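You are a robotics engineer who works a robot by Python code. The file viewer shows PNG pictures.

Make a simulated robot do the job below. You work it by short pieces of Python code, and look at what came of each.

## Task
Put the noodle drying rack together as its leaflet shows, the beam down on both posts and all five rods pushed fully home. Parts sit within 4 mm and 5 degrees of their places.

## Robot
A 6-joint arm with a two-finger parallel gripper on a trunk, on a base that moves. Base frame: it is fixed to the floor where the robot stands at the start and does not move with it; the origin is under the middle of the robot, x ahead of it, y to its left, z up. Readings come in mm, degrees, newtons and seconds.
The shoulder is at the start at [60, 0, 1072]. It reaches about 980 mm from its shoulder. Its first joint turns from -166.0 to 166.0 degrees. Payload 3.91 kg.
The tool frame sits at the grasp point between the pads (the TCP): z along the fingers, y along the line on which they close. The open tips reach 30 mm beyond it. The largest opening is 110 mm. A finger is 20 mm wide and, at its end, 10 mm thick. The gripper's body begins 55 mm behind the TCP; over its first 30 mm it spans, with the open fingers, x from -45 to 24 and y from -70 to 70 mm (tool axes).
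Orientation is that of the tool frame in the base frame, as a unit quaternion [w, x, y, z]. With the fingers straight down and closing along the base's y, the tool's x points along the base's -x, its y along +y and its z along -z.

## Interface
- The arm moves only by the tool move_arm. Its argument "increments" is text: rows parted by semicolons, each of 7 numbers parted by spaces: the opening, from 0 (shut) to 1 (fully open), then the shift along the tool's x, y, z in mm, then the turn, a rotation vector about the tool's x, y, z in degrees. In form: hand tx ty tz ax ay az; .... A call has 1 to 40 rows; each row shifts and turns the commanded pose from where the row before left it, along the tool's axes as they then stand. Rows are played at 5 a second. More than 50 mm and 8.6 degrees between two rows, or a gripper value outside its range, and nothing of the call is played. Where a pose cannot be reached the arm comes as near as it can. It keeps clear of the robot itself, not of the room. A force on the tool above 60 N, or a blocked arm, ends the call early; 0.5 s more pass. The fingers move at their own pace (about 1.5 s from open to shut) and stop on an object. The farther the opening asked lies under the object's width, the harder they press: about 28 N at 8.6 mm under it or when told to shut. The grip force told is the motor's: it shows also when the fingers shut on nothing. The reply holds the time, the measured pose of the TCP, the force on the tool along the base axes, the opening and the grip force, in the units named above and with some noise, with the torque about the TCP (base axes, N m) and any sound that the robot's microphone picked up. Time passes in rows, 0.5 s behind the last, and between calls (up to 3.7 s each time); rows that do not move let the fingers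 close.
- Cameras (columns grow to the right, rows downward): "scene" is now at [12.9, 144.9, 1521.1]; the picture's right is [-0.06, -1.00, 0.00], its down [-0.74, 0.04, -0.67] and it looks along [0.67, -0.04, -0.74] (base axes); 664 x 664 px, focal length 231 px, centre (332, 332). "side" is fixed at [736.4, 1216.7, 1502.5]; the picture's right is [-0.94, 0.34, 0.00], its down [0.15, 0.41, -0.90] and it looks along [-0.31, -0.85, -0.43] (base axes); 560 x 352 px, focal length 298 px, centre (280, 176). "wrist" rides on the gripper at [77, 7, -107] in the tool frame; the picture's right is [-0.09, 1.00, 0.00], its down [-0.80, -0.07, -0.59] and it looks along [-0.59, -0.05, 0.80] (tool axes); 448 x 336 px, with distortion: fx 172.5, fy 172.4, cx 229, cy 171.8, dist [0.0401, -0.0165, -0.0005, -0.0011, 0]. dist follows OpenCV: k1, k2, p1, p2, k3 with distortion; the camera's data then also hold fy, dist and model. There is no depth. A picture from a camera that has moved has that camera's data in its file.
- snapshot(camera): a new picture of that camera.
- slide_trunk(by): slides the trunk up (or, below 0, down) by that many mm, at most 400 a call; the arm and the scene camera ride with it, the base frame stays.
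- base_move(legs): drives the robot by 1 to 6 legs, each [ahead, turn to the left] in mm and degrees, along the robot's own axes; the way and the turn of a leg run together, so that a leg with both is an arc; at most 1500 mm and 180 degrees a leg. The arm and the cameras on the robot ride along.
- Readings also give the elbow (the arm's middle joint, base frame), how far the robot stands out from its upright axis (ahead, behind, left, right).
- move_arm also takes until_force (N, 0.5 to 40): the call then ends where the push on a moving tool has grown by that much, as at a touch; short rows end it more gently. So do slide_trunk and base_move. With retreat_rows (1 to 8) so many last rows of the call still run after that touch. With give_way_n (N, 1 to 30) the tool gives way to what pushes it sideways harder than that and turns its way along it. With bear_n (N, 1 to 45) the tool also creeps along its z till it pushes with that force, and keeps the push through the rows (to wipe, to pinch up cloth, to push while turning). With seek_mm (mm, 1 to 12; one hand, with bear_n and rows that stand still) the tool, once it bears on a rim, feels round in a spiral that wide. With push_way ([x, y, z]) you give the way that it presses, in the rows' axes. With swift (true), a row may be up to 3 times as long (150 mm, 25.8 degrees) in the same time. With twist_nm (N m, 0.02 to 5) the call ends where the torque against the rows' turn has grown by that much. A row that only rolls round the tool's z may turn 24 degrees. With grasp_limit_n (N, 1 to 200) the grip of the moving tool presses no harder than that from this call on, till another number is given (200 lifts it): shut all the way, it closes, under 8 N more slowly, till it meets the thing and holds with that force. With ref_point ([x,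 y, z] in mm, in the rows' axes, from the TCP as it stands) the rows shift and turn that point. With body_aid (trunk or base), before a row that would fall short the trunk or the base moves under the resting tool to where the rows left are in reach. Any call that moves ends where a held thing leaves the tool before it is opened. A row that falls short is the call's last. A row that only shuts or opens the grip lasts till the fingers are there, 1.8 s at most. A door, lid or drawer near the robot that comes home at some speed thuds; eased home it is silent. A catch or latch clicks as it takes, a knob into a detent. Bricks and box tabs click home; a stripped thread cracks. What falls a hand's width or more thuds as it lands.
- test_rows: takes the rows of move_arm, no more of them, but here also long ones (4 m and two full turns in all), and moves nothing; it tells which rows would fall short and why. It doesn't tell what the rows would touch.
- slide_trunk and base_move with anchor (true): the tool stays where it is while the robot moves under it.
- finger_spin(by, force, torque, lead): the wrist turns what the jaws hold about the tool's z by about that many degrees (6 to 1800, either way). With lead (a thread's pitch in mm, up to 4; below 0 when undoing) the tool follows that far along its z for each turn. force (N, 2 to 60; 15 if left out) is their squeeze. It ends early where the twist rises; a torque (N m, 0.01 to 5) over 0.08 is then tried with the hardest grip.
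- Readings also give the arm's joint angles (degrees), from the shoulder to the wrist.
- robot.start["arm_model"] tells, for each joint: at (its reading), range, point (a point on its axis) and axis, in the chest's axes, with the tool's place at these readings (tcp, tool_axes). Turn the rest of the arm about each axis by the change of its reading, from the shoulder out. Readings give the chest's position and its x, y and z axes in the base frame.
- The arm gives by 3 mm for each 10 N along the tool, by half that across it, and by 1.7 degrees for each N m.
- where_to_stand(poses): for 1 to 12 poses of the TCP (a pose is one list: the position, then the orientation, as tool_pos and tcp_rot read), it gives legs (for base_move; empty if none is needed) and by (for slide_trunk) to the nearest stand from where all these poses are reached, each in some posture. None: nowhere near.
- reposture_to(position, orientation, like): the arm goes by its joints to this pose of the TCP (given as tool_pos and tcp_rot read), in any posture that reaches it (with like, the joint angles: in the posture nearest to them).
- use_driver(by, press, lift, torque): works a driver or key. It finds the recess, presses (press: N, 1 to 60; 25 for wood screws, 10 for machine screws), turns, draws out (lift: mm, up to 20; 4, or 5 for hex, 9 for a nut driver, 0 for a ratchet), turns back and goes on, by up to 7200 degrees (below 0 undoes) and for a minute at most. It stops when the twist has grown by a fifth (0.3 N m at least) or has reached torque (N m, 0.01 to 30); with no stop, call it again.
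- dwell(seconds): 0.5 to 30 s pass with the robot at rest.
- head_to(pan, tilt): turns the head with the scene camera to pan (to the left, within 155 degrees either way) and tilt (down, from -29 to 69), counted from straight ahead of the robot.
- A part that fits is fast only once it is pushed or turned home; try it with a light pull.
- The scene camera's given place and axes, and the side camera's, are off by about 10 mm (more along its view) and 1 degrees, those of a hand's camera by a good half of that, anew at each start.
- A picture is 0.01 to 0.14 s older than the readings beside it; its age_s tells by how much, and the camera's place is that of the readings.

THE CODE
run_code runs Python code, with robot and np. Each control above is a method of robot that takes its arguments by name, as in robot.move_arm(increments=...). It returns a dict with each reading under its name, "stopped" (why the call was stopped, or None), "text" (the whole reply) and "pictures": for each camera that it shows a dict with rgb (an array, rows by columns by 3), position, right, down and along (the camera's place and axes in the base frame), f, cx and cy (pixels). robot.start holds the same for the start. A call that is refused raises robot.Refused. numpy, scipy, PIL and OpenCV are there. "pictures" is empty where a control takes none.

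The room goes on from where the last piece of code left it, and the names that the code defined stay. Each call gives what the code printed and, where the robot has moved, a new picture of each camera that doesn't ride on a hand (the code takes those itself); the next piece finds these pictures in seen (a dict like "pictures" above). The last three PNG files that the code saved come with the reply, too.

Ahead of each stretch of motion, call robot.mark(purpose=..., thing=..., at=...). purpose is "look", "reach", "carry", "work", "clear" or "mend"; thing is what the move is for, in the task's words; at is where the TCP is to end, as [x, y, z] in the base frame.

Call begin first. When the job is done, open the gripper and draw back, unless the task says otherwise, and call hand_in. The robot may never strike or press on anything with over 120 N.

Request:
begin()

```text
The code runs in /workdir/runs/start0.
time: 0.0
tool_pos: [458.7, -185.5, 1101.4]
tcp_rot: [0.0, 0.0, 1.0, 0.0]
ft_force: [-0.2, -0.1, 0.2]
torque: [-0.04, 0.02, 0.02]
finger_gap: 110.4
grip_force: 0.0
joint angles: [25.0, 9.1, 0.0, 111.2, 0.0, 59.8, -24.9]
elbow: [150.0, -40.6, 1463.1]
trunk travel left (down, up): [-497.0, 113.0]
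robot x, y, heading: [-1.7, -0.4, -0.0]
stands out: [513.0, 260.0, 263.0, 263.0]
chest position: [1.5, -0.5, 1071.8]
chest axes: [[1.0, 0.0, -0.0001], [0.0, 1.0, 0.0], [0.0001, 0.0, 1.0]]
head pan, tilt: [-3.3, 47.6]
at 0 s; pictures: scene, side
```

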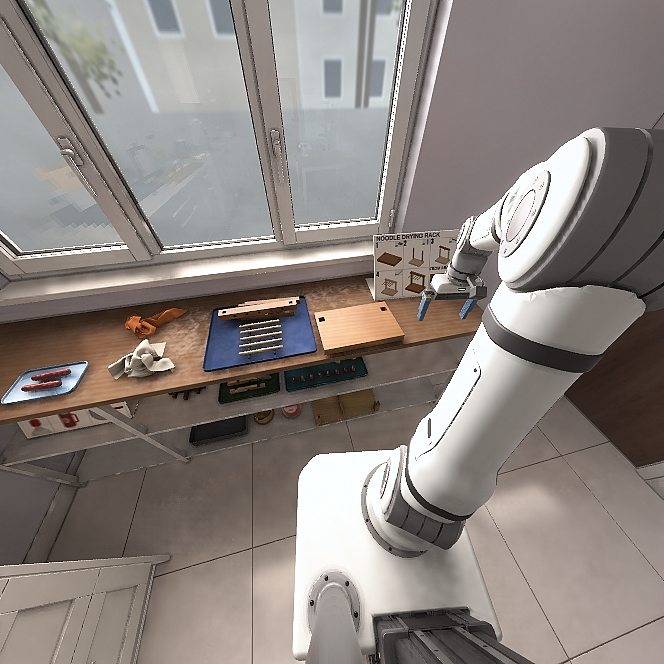

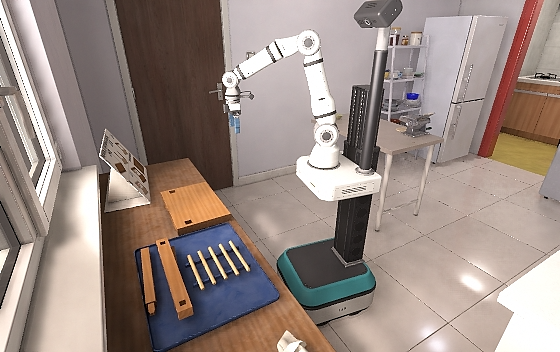

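```python
from PIL import Image
import cv2, json
print(robot.start.keys())
print(robot.start['arm_model'])
def save(p, name, crop=None, s=1):
    a = p['rgb'] if isinstance(p, dict) else p
    a = np.asarray(a).astype(np.uint8)
    if crop: a = a[crop[1]:crop[3], crop[0]:crop[2]]
    if s!=1: a = cv2.resize(a, None, fx=s, fy=s, interpolation=cv2.INTER_CUBIC)
    Image.fromarray(a).save(name)
P0 = robot.start['pictures']
for k,v in P0.items(): print(k, {a:b for a,b in v.items() if a!='rgb'})
w = robot.snapshot(camera='wrist')
print(w.keys())
W0 = w['pictures']['wrist']
print({a:b for a,b in W0.items() if a!='rgb'})
save(P0['scene'],'a.png',(360,220,480,310),8)
save(P0['scene'],'b.png',(190,270,420,390),5)
save(W0,'c.png',None,2.5)
```

```text
dict_keys(['stopped', 'text', 'time', 'tool_pos', 'tcp_rot', 'ft_force', 'torque', 'finger_gap', 'grip_force', 'joint angles', 'elbow', 'trunk travel left (down, up)', 'robot x, y, heading', 'stands out', 'chest position', 'chest axes', 'head pan, tilt', 'pictures', 'arm_model'])
{'at': [24.96, 9.08, 0.0, 111.16, -0.01, 59.77, -24.94], 'range': [[-164.0, 164.0], [-84.0, 118.0], [0.0, 0.0], [2.0, 147.0], [-164.0, 164.0], [-115.0, 115.0], [-172.0, 172.0]], 'point': [[59.9, 0.0, -159.8], [59.9, 0.0, 0.2], [77.1, -8.0, 118.7], [150.9, -42.4, 389.2], [260.9, -93.6, 362.2], [458.0, -185.3, 235.6], [458.0, -185.3, 165.6]], 'axis': [[0.0001, 0.0, -1.0], [0.4219, 0.9066, 0.0], [0.0, 0.0, 0.0], [0.4219, 0.9066, 0.0], [0.7834, -0.3645, -0.5034], [0.4218, 0.9067, -0.0001], [-0.0001, -0.0001, -1.0]], 'slides': [False, False, False, False, False, False, False], 'tcp': [458.0, -185.3, 30.6], 'tool_axes': [[-1.0, 0.0001, 0.0001], [0.0001, 1.0, -0.0001], [-0.0001, -0.0001, -1.0]]}
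scene {'position': array([  12.9,  144.9, 1521.1]), 'right': array([-0.057 , -0.9984,  0.    ]), 'down': array([-0.7367,  0.0421, -0.6749]), 'along': array([ 0.6738, -0.0385, -0.7379]), 'f': 231.3, 'cx': 332.0, 'cy': 332.0, 'age_s': 0.018}
wrist {'position': array([ 379.3, -178.7, 1209.2]), 'right': array([ 8.830e-02,  9.961e-01, -6.000e-04]), 'down': array([ 0.8017, -0.0706,  0.5935]), 'along': array([ 0.5911, -0.0529, -0.8048]), 'f': 172.5, 'cx': 229.0, 'cy': 171.8, 'fy': 172.4, 'dist': array([ 0.0401, -0.0165, -0.0005, -0.0011,  0.    ]), 'model': 'radial', 'age_s': 0.017}
side {'position': array([ 736.4, 1216.7, 1502.5]), 'right': array([-0.9404,  0.3402,  0.    ]), 'down': array([ 0.1476,  0.4079, -0.901 ]), 'along': array([-0.3065, -0.8473, -0.4338]), 'f': 297.6, 'cx': 280.0, 'cy': 176.0, 'age_s': 0.016}
dict_keys(['stopped', 'text', 'taken', 'pictures'])
{'position': array([ 379.3, -178.7, 1209.2]), 'right': array([ 8.830e-02,  9.961e-01, -6.000e-04]), 'down': array([ 0.8017, -0.0706,  0.5935]), 'along': array([ 0.5911, -0.0529, -0.8048]), 'f': 172.5, 'cx': 229.0, 'cy': 171.8, 'fy': 172.4, 'dist': array([ 0.0401, -0.0165, -0.0005, -0.0011,  0.    ]), 'model': 'radial', 'age_s': 0.017}
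at 0 s; pictures: a.png, b.png, c.png
```

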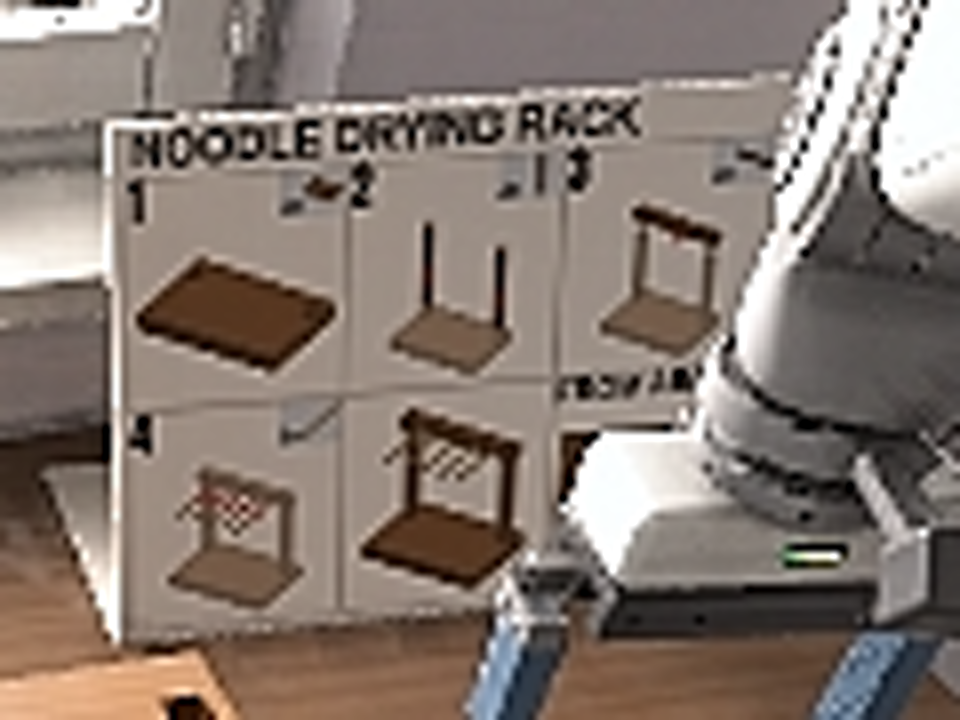

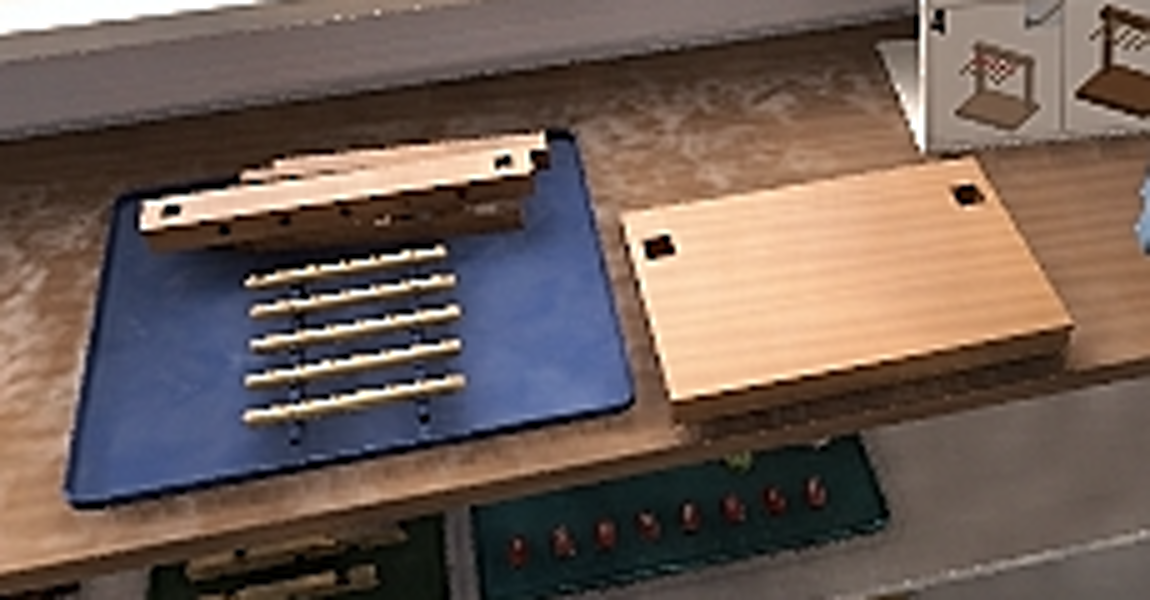

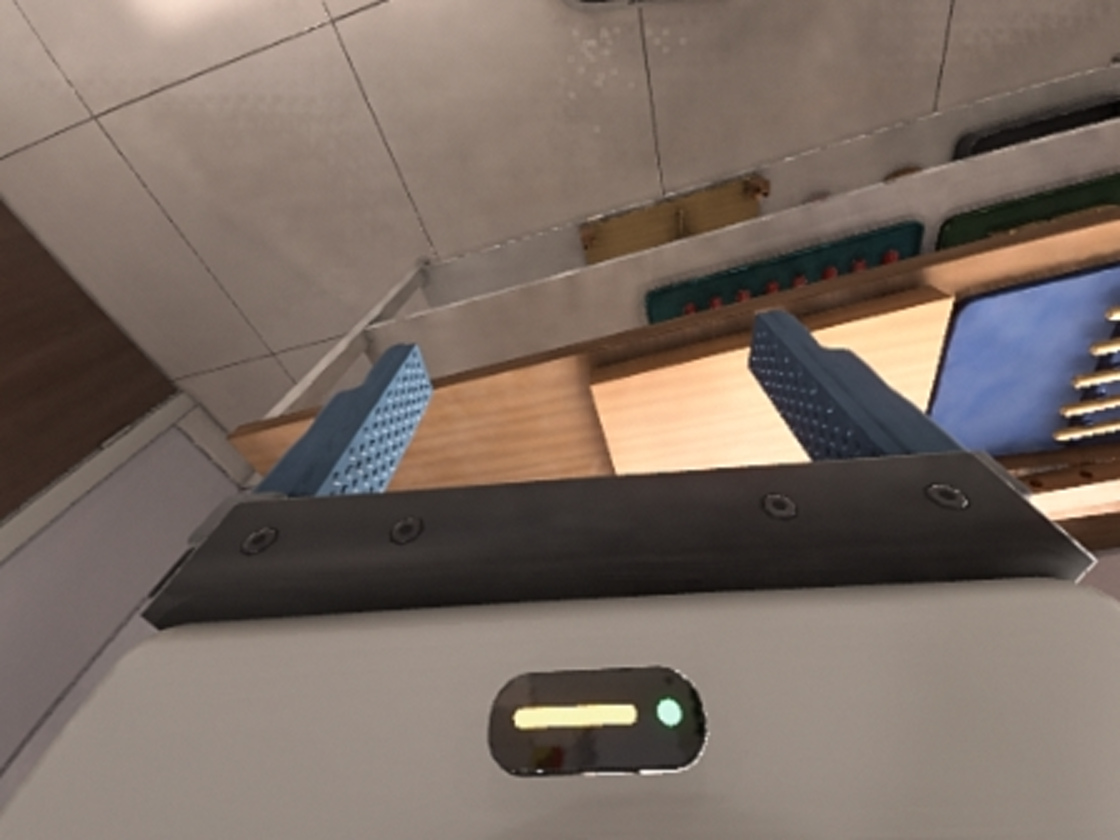

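```python
def snap(cam, n=1):
    ps=[robot.snapshot(camera=cam)['pictures'][cam] for i in range(n)]
    p=dict(ps[-1]); p['rgb']=np.mean([q['rgb'].astype(float) for q in ps],0).round().astype(np.uint8)
    return p
S0=snap('scene',6); D0=snap('side',6)
save(D0,'a.png',(120,200,290,352),7)
save(D0,'b.png',(90,120,250,250),7)
save(S0,'c.png',(200,285,320,375),10)
print(S0['position'],S0['along'])
```

```text
[  12.9  144.9 1521.1] [ 0.6738 -0.0385 -0.7379]
at 0 s; pictures: a.png, b.png, c.png
```

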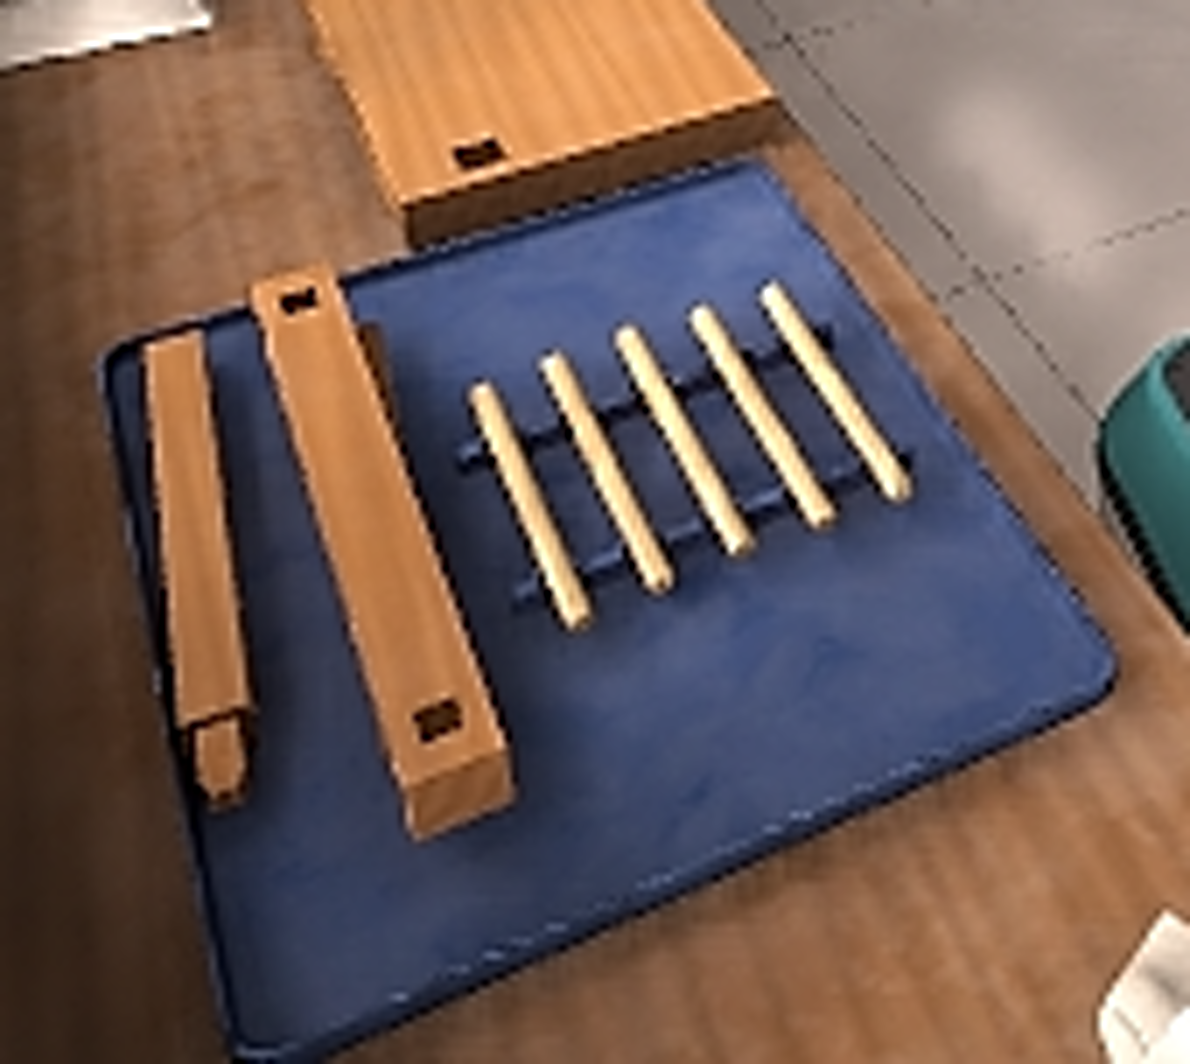

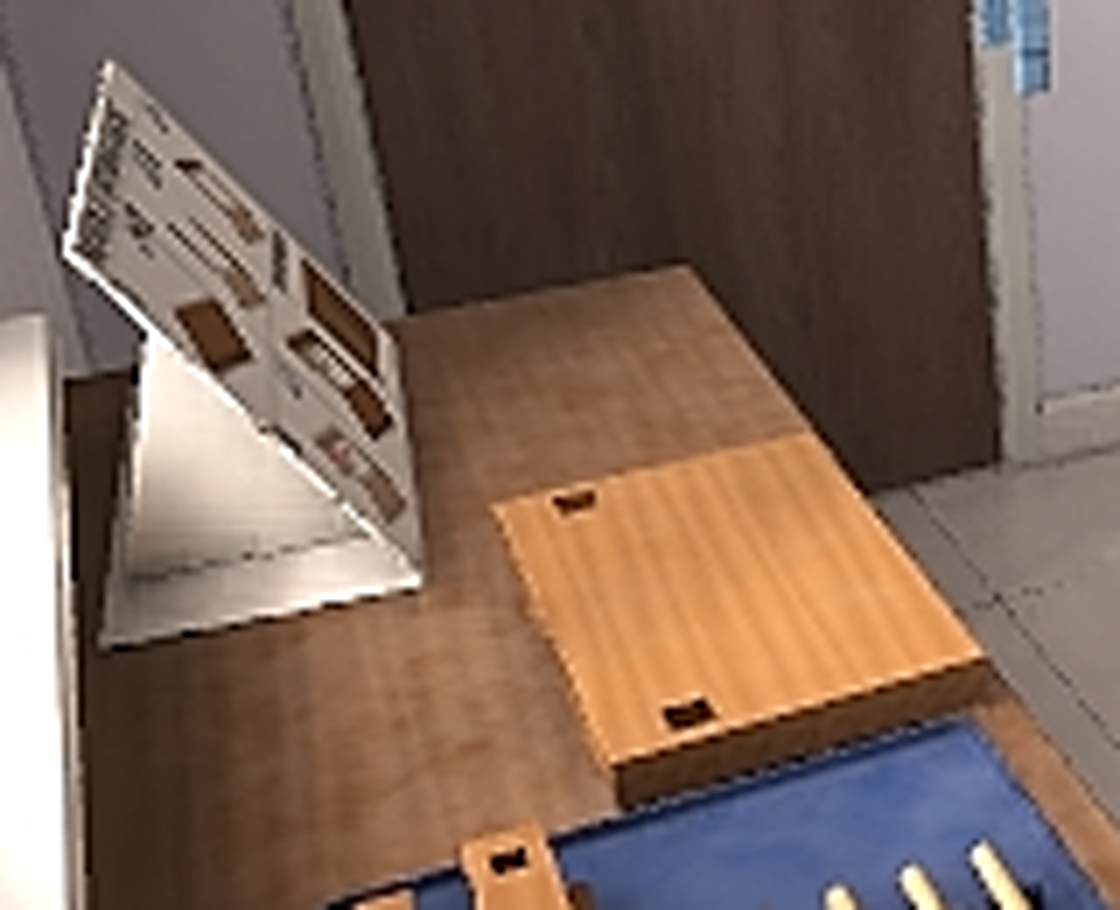

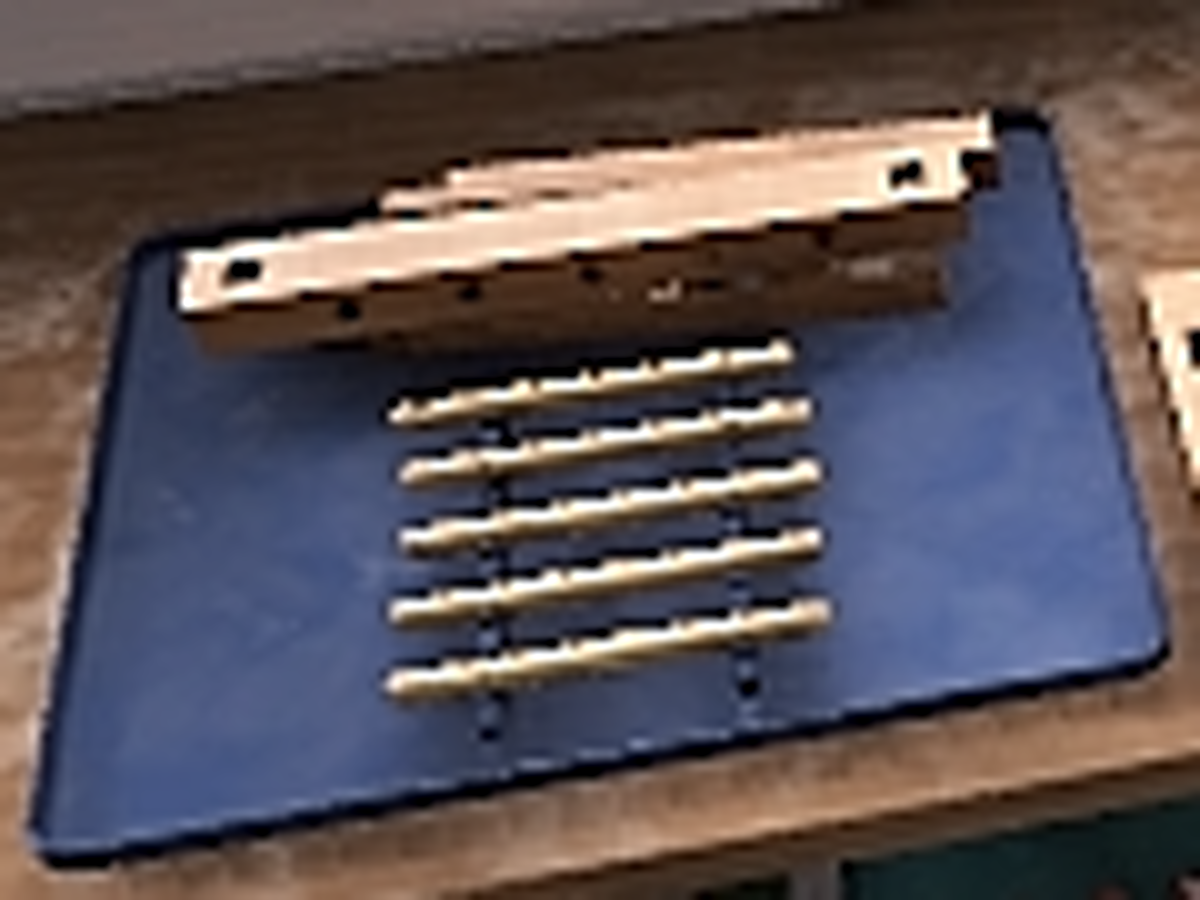

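```python
from scipy.spatial.transform import Rotation as Rot
np.set_printoptions(precision=1,suppress=True,linewidth=160)
def ray(p,u,v):
    if 'dist' in p and p.get('dist') is not None:
        K=np.array([[p['f'],0,p['cx']],[0,p['fy'],p['cy']],[0,0,1.]])
        x,y=cv2.undistortPoints(np.array([[[u,v]]],float),K,np.array(p['dist'],float)).ravel()
    else: x,y=(u-p['cx'])/p['f'],(v-p['cy'])/p['f']
    d=np.array(p['along'])+x*np.array(p['right'])+y*np.array(p['down'])
    return np.array(p['position'],float),d/np.linalg.norm(d)
def proj(p,X):
    X=np.atleast_2d(X)-p['position']
    c=np.stack([X@p['right'],X@p['down'],X@p['along']],1)
    x,y=c[:,0]/c[:,2],c[:,1]/c[:,2]
    if p.get('dist') is not None:
        k1,k2,p1,p2,k3=p['dist']; r2=x*x+y*y; g=1+k1*r2+k2*r2*r2+k3*r2**3
        x,y=x*g+2*p1*x*y+p2*(r2+2*x*x), y*g+p1*(r2+2*y*y)+2*p2*x*y
    return np.stack([p['cx']+p['f']*x,p['cy']+p.get('fy',p['f'])*y],1)
def onz(p,u,v,z):
    o,d=ray(p,u,v); return o+d*(z-o[2])/d[2]
def tri(obs):
    A=np.zeros((3,3));b=np.zeros(3);R=[]
    for p,u,v in obs:
        o,d=ray(p,u,v);M=np.eye(3)-np.outer(d,d);A+=M;b+=M@o;R.append((o,M))
    X=np.linalg.solve(A,b)
    return X,[round(float(np.linalg.norm(M@(X-o))),1) for o,M in R]
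def cp(p,crop,s,u,v): return (p,crop[0]+u/s,crop[1]+v/s)
sc=lambda u,v:cp(S0,(190,270),5,u,v); sd=lambda u,v:cp(D0,(90,120),7,u,v)
sc2=lambda u,v:cp(S0,(200,285),10,u,v); sd2=lambda u,v:cp(D0,(120,200),7,u,v)
for n,a,b in [('FL',sc(622,213),sd(615,765)),('FR',sc(972,156),sd(495,507)),('NR',sc(1073,324),sd(808,432)),('NL',sc(672,402),sd(990,657)),('hL',sc(659,245),sd(688,712)),('hR',sc(967,194),sd(574,500)),
  ('beam hL',sc2(243,269),sd2(438,720)),('beam hR',sc2(905,173),sd2(298,298)),('beam NL',sc2(183,312),sd2(507,748)),('beam FL',sc2(183,252),sd2(403,785)),('beam NR',sc2(968,195),sd2(328,262)),
  ('beam NLb',sc2(205,357),sd2(513,800)),
  ('post FR',sc2(990,115),sd2(145,343)),('post FL',sc2(447,172),sd2(180,720)),('ten',sc2(382,200),sd2(225,795)),
  ('r1L',sc2(390,412),sd2(578,622)),('r1R',sc2(793,350),sd2(480,385)),('r5L',sc2(388,685),sd2(900,495)),('r5R',sc2(830,610),sd2(770,287)),
  ('tray NL',sc2(35,850),sd2(1118,680)),('tray NR',sc2(1168,650),sd2(760,160)),('tray FR',sc2(1040,110),sd2(98,362)),('tray FL',sc2(135,245),sd2(235,1060))]:
    print(n,*tri([a,b]))
```

```text
FL [785.8 180.2 809.9] [0.4, 0.4]
FR [ 847.2 -152.6  811.5] [2.2, 2.2]
NR [ 630.8 -190.9  813. ] [3.2, 3.2]
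NL [567.  142.8 810.4] [0.0, 0.0]
hL [742.2 147.2 812.5] [2.1, 2.1]
hR [ 794.6 -137.1  813.6] [4.2, 4.2]
beam hL [788.8 573.7 832. ] [0.4, 0.4]
beam hR [836.6 286.4 835.7] [3.0, 3.0]
beam NL [764.8 594.1 829.6] [0.1, 0.1]
beam FL [802.3 602.4 832.7] [1.5, 1.5]
beam NR [822.2 257.4 833.5] [3.0, 3.0]
beam NLb [765.8 594.7 801.6] [0.3, 0.3]
post FR [915.2 254.2 804.5] [2.8, 2.8]
post FL [888.9 511.9 802.7] [2.7, 2.7]
ten [875.6 544.2 793.4] [1.2, 1.2]
r1L [730.7 507.7 798.1] [0.5, 0.5]
r1R [758.4 336.4 799.4] [0.8, 0.8]
r5L [580.2 477.9 796.8] [1.0, 1.0]
r5R [606.9 307.6 799.6] [0.2, 0.2]
tray NL [518.1 601.4 782.7] [3.4, 3.4]
tray NR [586.9 173.2 789.2] [0.3, 0.3]
tray FR [943.2 232.6 783.5] [2.3, 2.3]
tray FL [867.9 659.3 783. ] [3.4, 3.4]
at 0 s; pictures: none, as the robot has not moved
```

```python
AM=robot.start['arm_model']
JI=[0,1,3,4,5,6]
q0=np.array(AM['at']); PT=np.array(AM['point']); AX=np.array(AM['axis']); RG=np.array(AM['range'])[JI]
def fk_chest(q,full=False):
    R=np.eye(3);t=np.zeros(3);pts=[]
    for k,j in enumerate(JI):
        pts.append(R@PT[j]+t)
        a=AX[j]/np.linalg.norm(AX[j]); Rj=Rot.from_rotvec(a*np.radians(q[k]-q0[j])).as_matrix()
        t=t+R@(PT[j]-Rj@PT[j]); R=R@Rj
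    p=R@np.array(AM['tcp'])+t; Rt=R@np.array(AM['tool_axes']).T
    return (p,Rt,pts) if full else (p,Rt)
from scipy.optimize import least_squares
def Rz(a): return Rot.from_euler('z',a,degrees=True).as_matrix()
def ik(p,R,chest,qi):
    c=np.array(chest[:3]);Rc=Rz(chest[3]);pl=Rc.T@(p-c);Rl=Rc.T@R
    def f(q):
        a,b=fk_chest(q); return np.r_[a-pl,200*Rot.from_matrix(Rl.T@b).as_rotvec()]
    s=least_squares(f,np.clip(qi,RG[:,0]+1e-3,RG[:,1]-1e-3),bounds=(RG[:,0],RG[:,1]),xtol=1e-6,ftol=1e-6)
    return s.x,np.linalg.norm(s.fun)
HD=10.4
en=Rz(HD)[:,0];et=Rz(HD)[:,1];ez=np.array([0,0,1.])
def NT(X): return Rz(HD).T@np.array(X)
def Wd(n,t,z): return Rz(HD)@np.array([n,t,z],float)
save(S0,'a.png',(150,220,510,480),3.5)
save(D0,'b.png',(0,100,400,352),3)
```

```text
at 0 s; pictures: a.png, b.png
```

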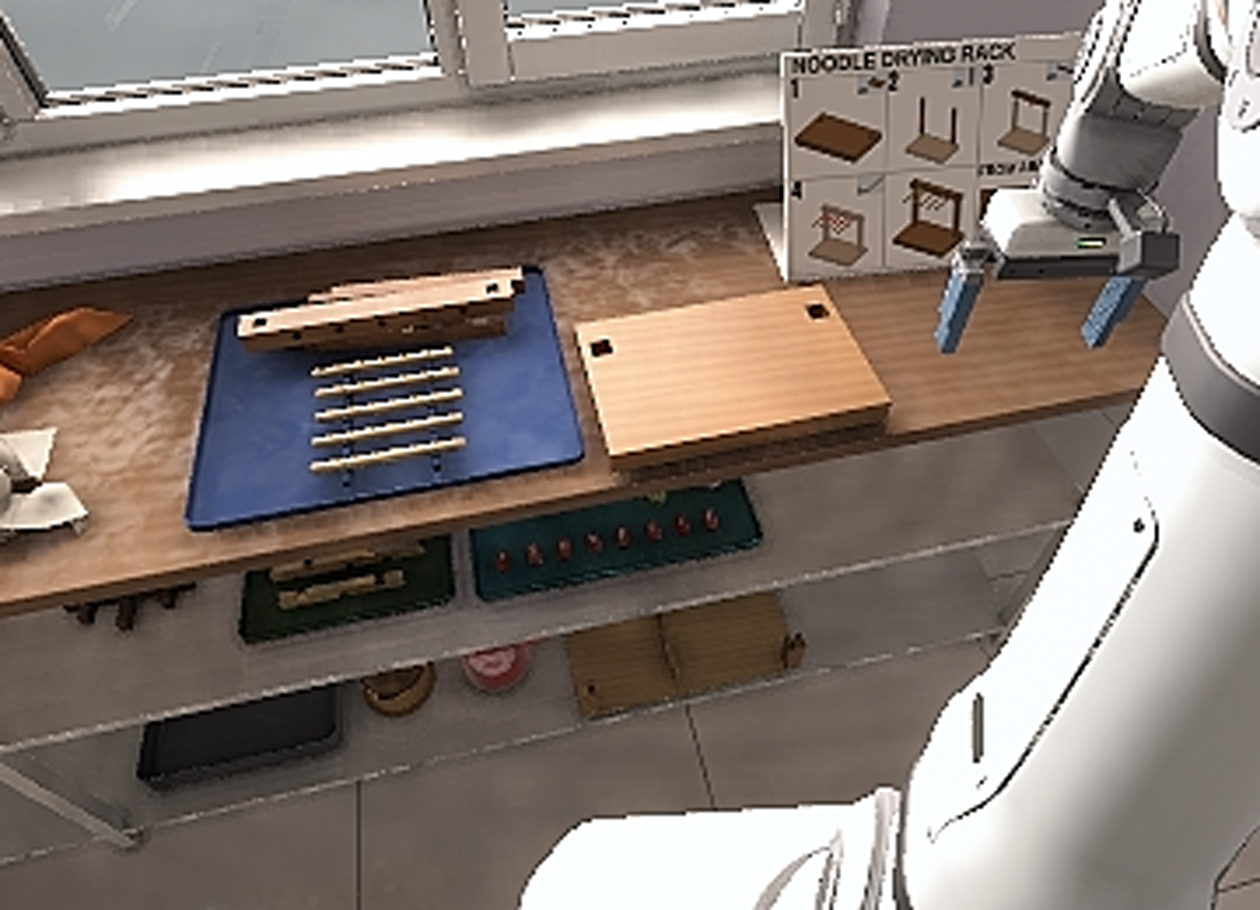

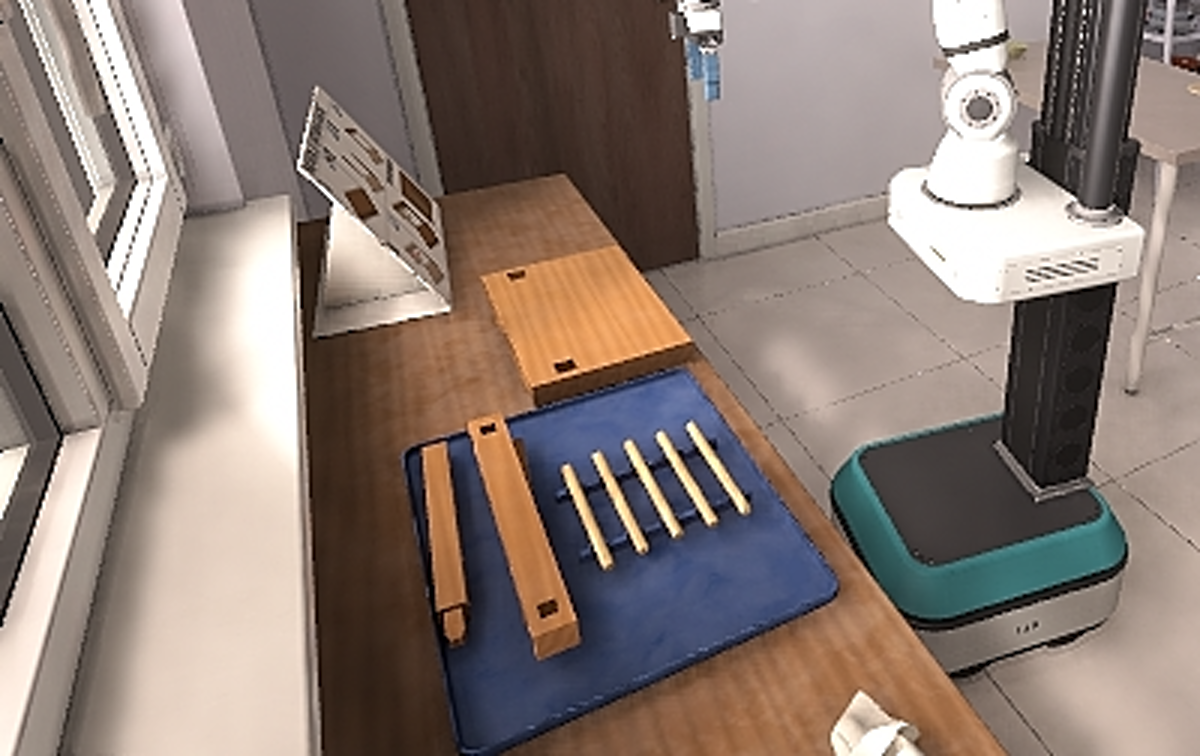

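```python
sa=lambda u,v:cp(S0,(150,220),3.5,u,v); sb=lambda u,v:cp(D0,(0,100),3,u,v)
for n,o in [('edge',sa(0,600)),('edge',sa(620,487)),('edge',sa(1130,390)),('edgeS',sb(565,175)),('edgeS',sb(1000,750)),('rear',sa(0,290)),('rear',sa(770,190))]:
    print(n,NT(onz(*o,779)))
print('leaflet BL',NT(tri([sa(788,280),sb(450,310)])[0]),'TL',NT(tri([sa(782,52),sb(298,168)])[0]))
for z in (860,880,900,920):
    print(z,NT(onz(*sa(0,215),z)),NT(onz(*sa(770,122),z)),NT(onz(*sb(290,195),z)),NT(onz(*sb(312,750),z)))
print('leg',NT(onz(*sa(135,845),0)),NT(onz(*sa(1000,640),0)))
def Rtool(zt,xhint):
    z=np.array(zt,float);z/=np.linalg.norm(z);x=np.array(xhint,float);x=x-z*(x@z);x/=np.linalg.norm(x)
    return np.stack([x,np.cross(z,x),z],1)
sn=lambda a:np.sin(np.radians(a)); cs=lambda a:np.cos(np.radians(a))
def keyposes(th=35,tr=30):
    Rp=Rtool(-cs(th)*ez-sn(th)*et,-et); Ri=Rtool(cs(th)*et-sn(th)*ez,-ez)
    Rb=Rtool(-ez,-et)
    Rr=Rtool(-cs(tr)*ez+sn(tr)*et,-et); Rq=Rtool(-cs(tr)*ez+sn(tr)*en,-en)
    L=[('beam',Wd(877,275,835),Rb),('beam up',Wd(877,275,950),Rb),('beam set',Wd(630,-135,850),Rb),
    ('postA',Wd(955,208,812),Rp),('postA up',Wd(940,200,950),Rp),('insL hi',Wd(756,-6,990),Ri),('insL',Wd(756,-6,925),Ri),
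    ('postB',Wd(877,215,812),Rp),('insR hi',Wd(756,-295,990),Ri),('insR',Wd(756,-295,925),Ri),
    ('beam top',Wd(756,-135,1130),Rb),('rod5',Wd(653,280,812),Rr),('rod1',Wd(810,280,812),Rr),
    ('rodR0',Wd(620,-239,1080),Rq),('rodR1',Wd(670,-239,1080),Rq),('rodL0',Wd(620,-31,1080),Rq),('rodL1',Wd(670,-31,1080),Rq)]
    return L
def evalstand(n,t,h,z,th=35,tr=30):
    c=Wd(n,t,z); chest=[*c,HD+h]; print('stand',n,t,h,z)
    for name,p,R in keyposes(th,tr):
        az=np.degrees(np.arctan2(*(p-c)[1::-1]))-chest[3]
        g=np.array([-az,20,95,0,60,0.])
        if name.startswith('ins'): g[3]=70*np.sign(1)
        best=None
        for g3 in (-70,0,70):
          for g5 in (-90,0,90):
            g[3]=g3;g[5]=g5
            q,e=ik(p,R,chest,g)
            if q[4]>0 and (best is None or e<best[1]-1e-3): best=(q,e)
        print('  %-9s'%name,best[0],round(best[1],1))
evalstand(225,70,0,970)
```

```text
edge [574.3 669.4 779. ]
edge [562.5  32.4 779. ]
edge [ 556.6 -617.5  779. ]
edgeS [ 560.8 -754.2  779. ]
edgeS [581.5 710.8 779. ]
rear [1098.3  803.   779. ]
rear [1075.9 -332.4  779. ]
leaflet BL [ 862.7 -283.2  777.7] TL [1010.2 -292.4 1042.5]
860 [1157.   775.1  860. ] [1142.5 -346.2  860. ] [1055.4 -705.1  860. ] [1067.1  490.3  860. ]
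880 [1123.2  755.9  880. ] [1109.1 -331.5  880. ] [1051.9 -650.   880. ] [1063.3  508.2  880. ]
900 [1089.3  736.7  900. ] [1075.7 -316.8  900. ] [1048.4 -595.   900. ] [1059.5  526.   900. ]
920 [1055.5  717.5  920. ] [1042.3 -302.1  920. ] [1045.  -539.9  920. ] [1055.6  543.9  920. ]
leg [585.8 877.4   0. ] [ 570.5 -732.2    0. ]
stand 225 70 0 970
  beam      [-19.1  44.4  82.1   0.   53.5 -70.9] 0.0
  beam up   [-19.1  37.2  76.1   0.   66.8 -70.9] 0.0
  beam set  [  30.7   18.2  127.3   -0.    34.5 -120.7] 0.0
  postA     [-20.9  62.7  55.3 -33.2  78.2 -57.4] 0.0
  postA up  [-20.7  51.3  55.9 -32.5  87.2 -63.5] 0.0
  insL hi   [  27.4   27.4  101.1   46.8   86.4 -135.8] 0.0
  insL      [  27.4   32.9  103.7   47.5   80.9 -141.8] 0.0
  postB     [-23.9  52.   77.6 -33.9  69.9 -48.6] 0.0
  insR hi   [  48.5   53.7   52.7   36.9  115.  -135.4] 0.9
  insR      [  48.5   57.2   56.2   35.2  109.6 -139.8] 0.0
  beam top  [  23.5   15.3   82.2    0.    82.5 -113.5] 0.0
  rod5      [ -16.3   25.3  131.9   66.6   31.5 -134.5] 0.0
  rod1      [ -11.6   38.7  103.5   47.4   41.8 -115.7] 0.0
  rodR0     [ 53.   -0.8 114.3  30.7  51.6 -69.2] 0.0
  rodR1     [ 47.6   3.7 109.3  29.   49.6 -63.2] 0.0
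  rodL0     [ 23.5 -20.5 132.   17.3  41.9 -33.7] 0.0
  rodL1     [ 19.7 -13.3 126.4  15.4  39.3 -29.2] 0.0
at 0 s; pictures: none, as the robot has not moved
```

```python
_kp=keyposes
def keyposes(th=35,tr=30):
    L=[x for x in _kp(th,tr) if not x[0].startswith('insR')]
    Rf=Rtool(cs(th)*en-sn(th)*ez,-ez)
    return L+[('insR f hi',Wd(742,-279,990),Rf),('insR f',Wd(742,-279,925),Rf)]
evalstand(195,160,0,1072,40,30)
evalstand(195,160,0,980,40,30)
def quat(R): 
    x,y,z,w=Rot.from_matrix(R).as_quat(); return [w,x,y,z]
def Rq(q): return Rot.from_quat([q[1],q[2],q[3],q[0]]).as_matrix()
r=robot.where_to_stand(poses=[[*map(float,p),*map(float,quat(R))] for n,p,R in keyposes(40,30) if n in('beam','postA','insL','postB','insR f','beam top','rod5','rodR0','rodL0')])
print(r)
```

```text
stand 195 160 0 1072
  beam      [-10.5  54.   81.4   0.   44.6 -79.5] 0.0
  beam up   [-10.5  44.2  80.2   0.   55.6 -79.5] 0.0
  beam set  [  38.2   37.6  115.1   -0.    27.3 -128.2] 0.0
  postA     [-14.4  74.2  49.9 -40.7  72.7 -57.2] 0.0
  postA up  [-14.1  58.8  59.1 -39.7  77.2 -61.5] 0.0
  insL hi   [  32.8   42.3   90.    40.5   82.8 -141.2] 0.0
  insL      [  32.8   48.3   90.4   41.2   77.9 -145.5] 0.0
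  postB     [-16.7  63.2  74.8 -43.5  63.5 -45.7] 0.0
  beam top  [  30.5   27.3   80.2   -0.    72.5 -120.5] 0.0
  rod5      [  -2.5   41.6  127.9   74.7   31.2 -159.3] 0.0
  rod1      [  -1.8   51.7   98.3   49.9   40.8 -129.9] 0.0
  rodR0     [ 56.6  17.3 108.4  37.6  43.2 -82. ] 0.0
  rodR1     [ 51.9  21.  102.9  35.7  42.4 -75.8] 0.0
  rodL0     [ 36.   -2.3 133.6  37.5  28.9 -66.1] 0.0
  rodL1     [ 31.4   3.3 127.3  34.4  27.5 -59.2] 0.0
  insR f hi [  53.1   37.   100.4   81.1   38.3 -119.2] 0.0
  insR f    [  53.1   43.6  100.8   90.    37.7 -130.6] 0.0
stand 195 160 0 980
  beam      [-10.5  45.9  80.9   0.   53.2 -79.5] 0.0
  beam up   [-10.5  38.6  75.2   0.   66.2 -79.5] 0.0
  beam set  [  38.2   27.   114.1   -0.    38.9 -128.2] 0.0
  postA     [-14.4  65.5  53.  -39.7  77.  -60.9] 0.0
  postA up  [-14.1  53.4  55.2 -38.8  84.6 -67.5] 0.0
  insL hi   [  32.8   35.3   86.5   40.1   90.8 -134.4] 0.0
  insL      [  32.8   40.    89.3   40.3   85.  -139.3] 0.0
  postB     [-16.7  54.1  77.1 -41.4  68.6 -50.8] 0.0
  beam top  [  30.5   26.1   67.9   -0.    86.  -120.5] 0.0
  rod5      [  -2.5   27.9  129.4   57.8   36.2 -139.1] 0.0
  rod1      [  -1.8   41.6   99.5   43.3   46.8 -120.7] 0.0
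  rodR0     [ 56.6  12.1 100.2  30.9  54.3 -72. ] 0.0
  rodR1     [ 51.9  16.2  94.7  29.4  53.4 -66.4] 0.0
  rodL0     [ 36.   -9.1 124.4  25.7  42.7 -51.7] 0.0
  rodL1     [ 31.4  -3.1 118.5  23.5  40.9 -46.1] 0.0
  insR f hi [  53.1   29.3   97.    68.2   41.3 -102.5] 0.0
  insR f    [  53.1   34.6   99.7   77.3   38.9 -114.3] 0.0
{'stopped': None, 'text': 'legs: [[0.0, 33.7], [270.4, 0.0], [0.0, -33.7]]\nby: 0.0', 'legs': [[0.0, 33.7], [270.4, 0.0], [0.0, -33.7]], 'by': 0.0, 'pictures': {}}
at 0 s; pictures: scene, side
```

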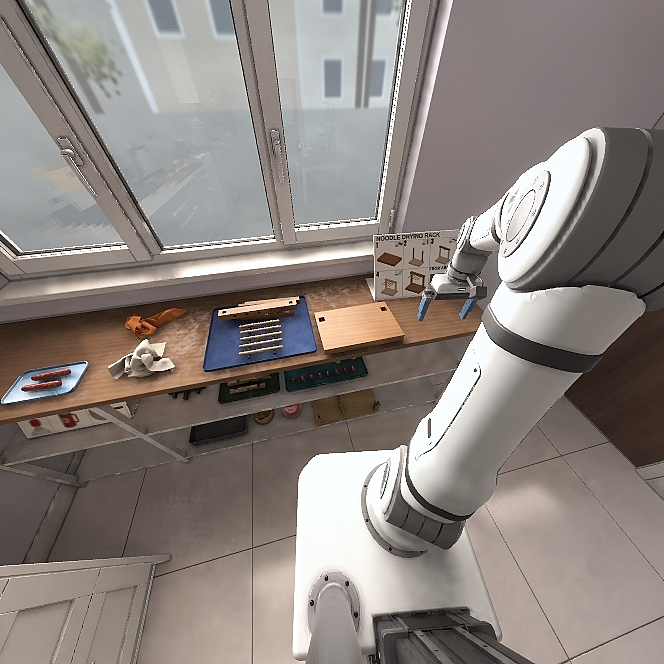

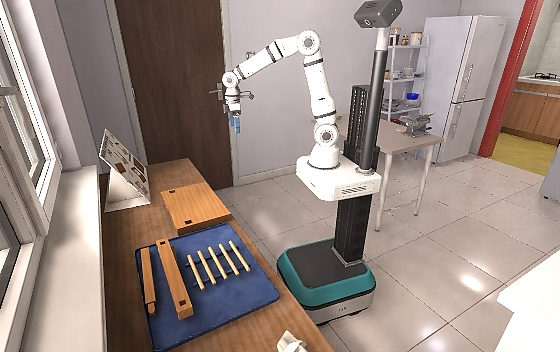

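```python
print('cab top corner',tri([(S0,169,556),(D0,497,297)]))
for z in (0,850,900): print(z,onz(S0,169,556,z),onz(S0,150,600,z),onz(S0,137,660,z),onz(D0,497,297,z),onz(D0,560,262,z),onz(D0,530,350,z))
```

```text
cab top corner (array([-76.3, 697.8, 677.7]), [143.0, 143.0])
0 [ 13.5 916.5   0. ] [-122.1  941.4    0. ] [-276.8  919.3    0. ] [-1014.1   402.9     0. ] [-1749.8   330.7     0. ] [-843.7  711.4    0. ]
850 [ 13.2 485.3 850. ] [-46.7 496.3 850. ] [-114.9  486.6  850. ] [-23.8 863.3 850. ] [-343.3  831.9  850. ] [ 50.2 997.3 850. ]
900 [ 13.1 460.  900. ] [-42.2 470.1 900. ] [-105.4  461.1  900. ] [ 34.5 890.4 900. ] [-260.5  861.4  900. ] [ 102.8 1014.1  900. ]
at 0 s; pictures: none, as the robot has not moved
```

```python
LOG=[]
def show(r):
    print('t',r.get('time'),'stop',r.get('stopped'),'| NT',NT(r['tool_pos']),'F(nt)',NT(r['ft_force']),'T',np.round(Rz(HD).T@np.array(r['torque']),2).tolist(),'gap',r['finger_gap'],'grip',r['grip_force'],'q',r['joint angles'])
    for l in r['text'].split('\n'):
        if not any(l.startswith(k) for k in('time','tool_pos','tcp_rot','ft_force','torque','finger_gap','grip_force','joint angles','elbow','trunk travel','robot x','stands out','chest','head pan')): print('   >',l)
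robot.mark(purpose='reach',thing='beam',at=[593.,92.,1101.])
r=robot.base_move(legs=[[60,62],[134,0],[70,-51.6]]); LAST=r
print(r['text'])
```

```text
time: 7.1
tool_pos: [648.2, 93.3, 1101.1]
tcp_rot: [0.0, -0.087, 0.996, 0.0]
ft_force: [-0.5, -0.4, -0.1]
torque: [-0.01, 0.0, -0.03]
finger_gap: 110.4
grip_force: 0.1
joint angles: [25.0, 9.0, 0.0, 111.3, 0.0, 59.6, -25.0]
elbow: [321.9, 178.7, 1463.1]
trunk travel left (down, up): [-497.0, 113.0]
robot x, y, heading: [161.0, 191.9, 10.3]
stands out: [513.0, 260.0, 263.0, 263.0]
chest position: [164.9, 195.5, 1071.6]
chest axes: [[0.9846, 0.1748, -0.0001], [-0.1748, 0.9846, 0.0001], [0.0001, -0.0001, 1.0]]
head pan, tilt: [-3.3, 47.6]
at 7 s; pictures: scene, side
```

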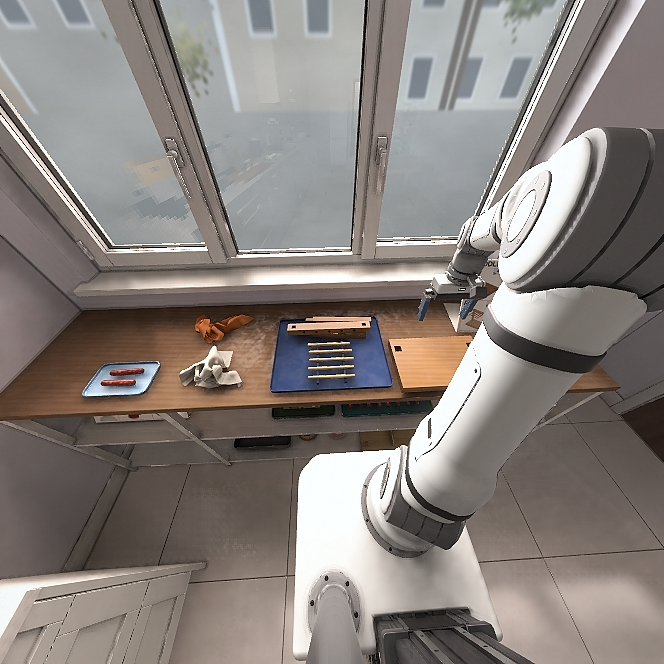

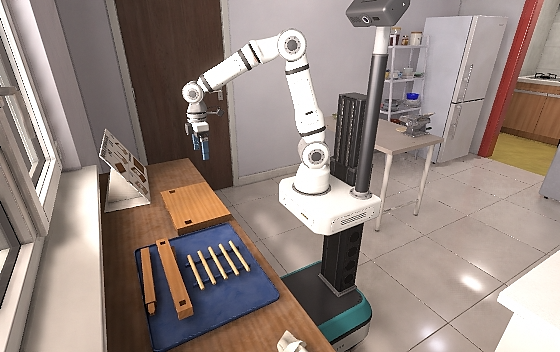

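```python
WP={}
def wsnap(name,n=4):
    p=snap('wrist',n); p['tool']=(np.array(LAST['tool_pos'],float),Rq(LAST['tcp_rot'])); p['gap']=LAST['finger_gap']; WP[name]=p; return p
S1=snap('scene',6); D1=snap('side',6); w=wsnap('w1')
save(S1,'a.png',(265,305,400,400),9)
save(w,'b.png',None,2.8)
print({a:b for a,b in w.items() if a!='rgb'})
np.set_printoptions(precision=4); print(w['position'],w['right'],w['down'],w['along']); np.set_printoptions(precision=1)
```

```text
{'position': array([ 570. ,   84.9, 1209.1]), 'right': array([-0.1,  1. , -0. ]), 'down': array([0.8, 0.1, 0.6]), 'along': array([ 0.6,  0.1, -0.8]), 'f': 172.5, 'cx': 229.0, 'cy': 171.8, 'fy': 172.4, 'dist': array([ 0., -0., -0., -0.,  0.]), 'model': 'radial', 'age_s': 0.032, 'tool': (array([ 648.2,   93.3, 1101.1]), array([[-1. , -0.2,  0. ],
       [-0.2,  1. ,  0. ],
       [-0. ,  0. , -1. ]])), 'gap': 110.4}
[ 570.    84.9 1209.1] [-0.0867  0.9962 -0.0011] [0.8003 0.0703 0.5955] [ 0.5933  0.0508 -0.8033]
at 7 s; pictures: a.png, b.png
```

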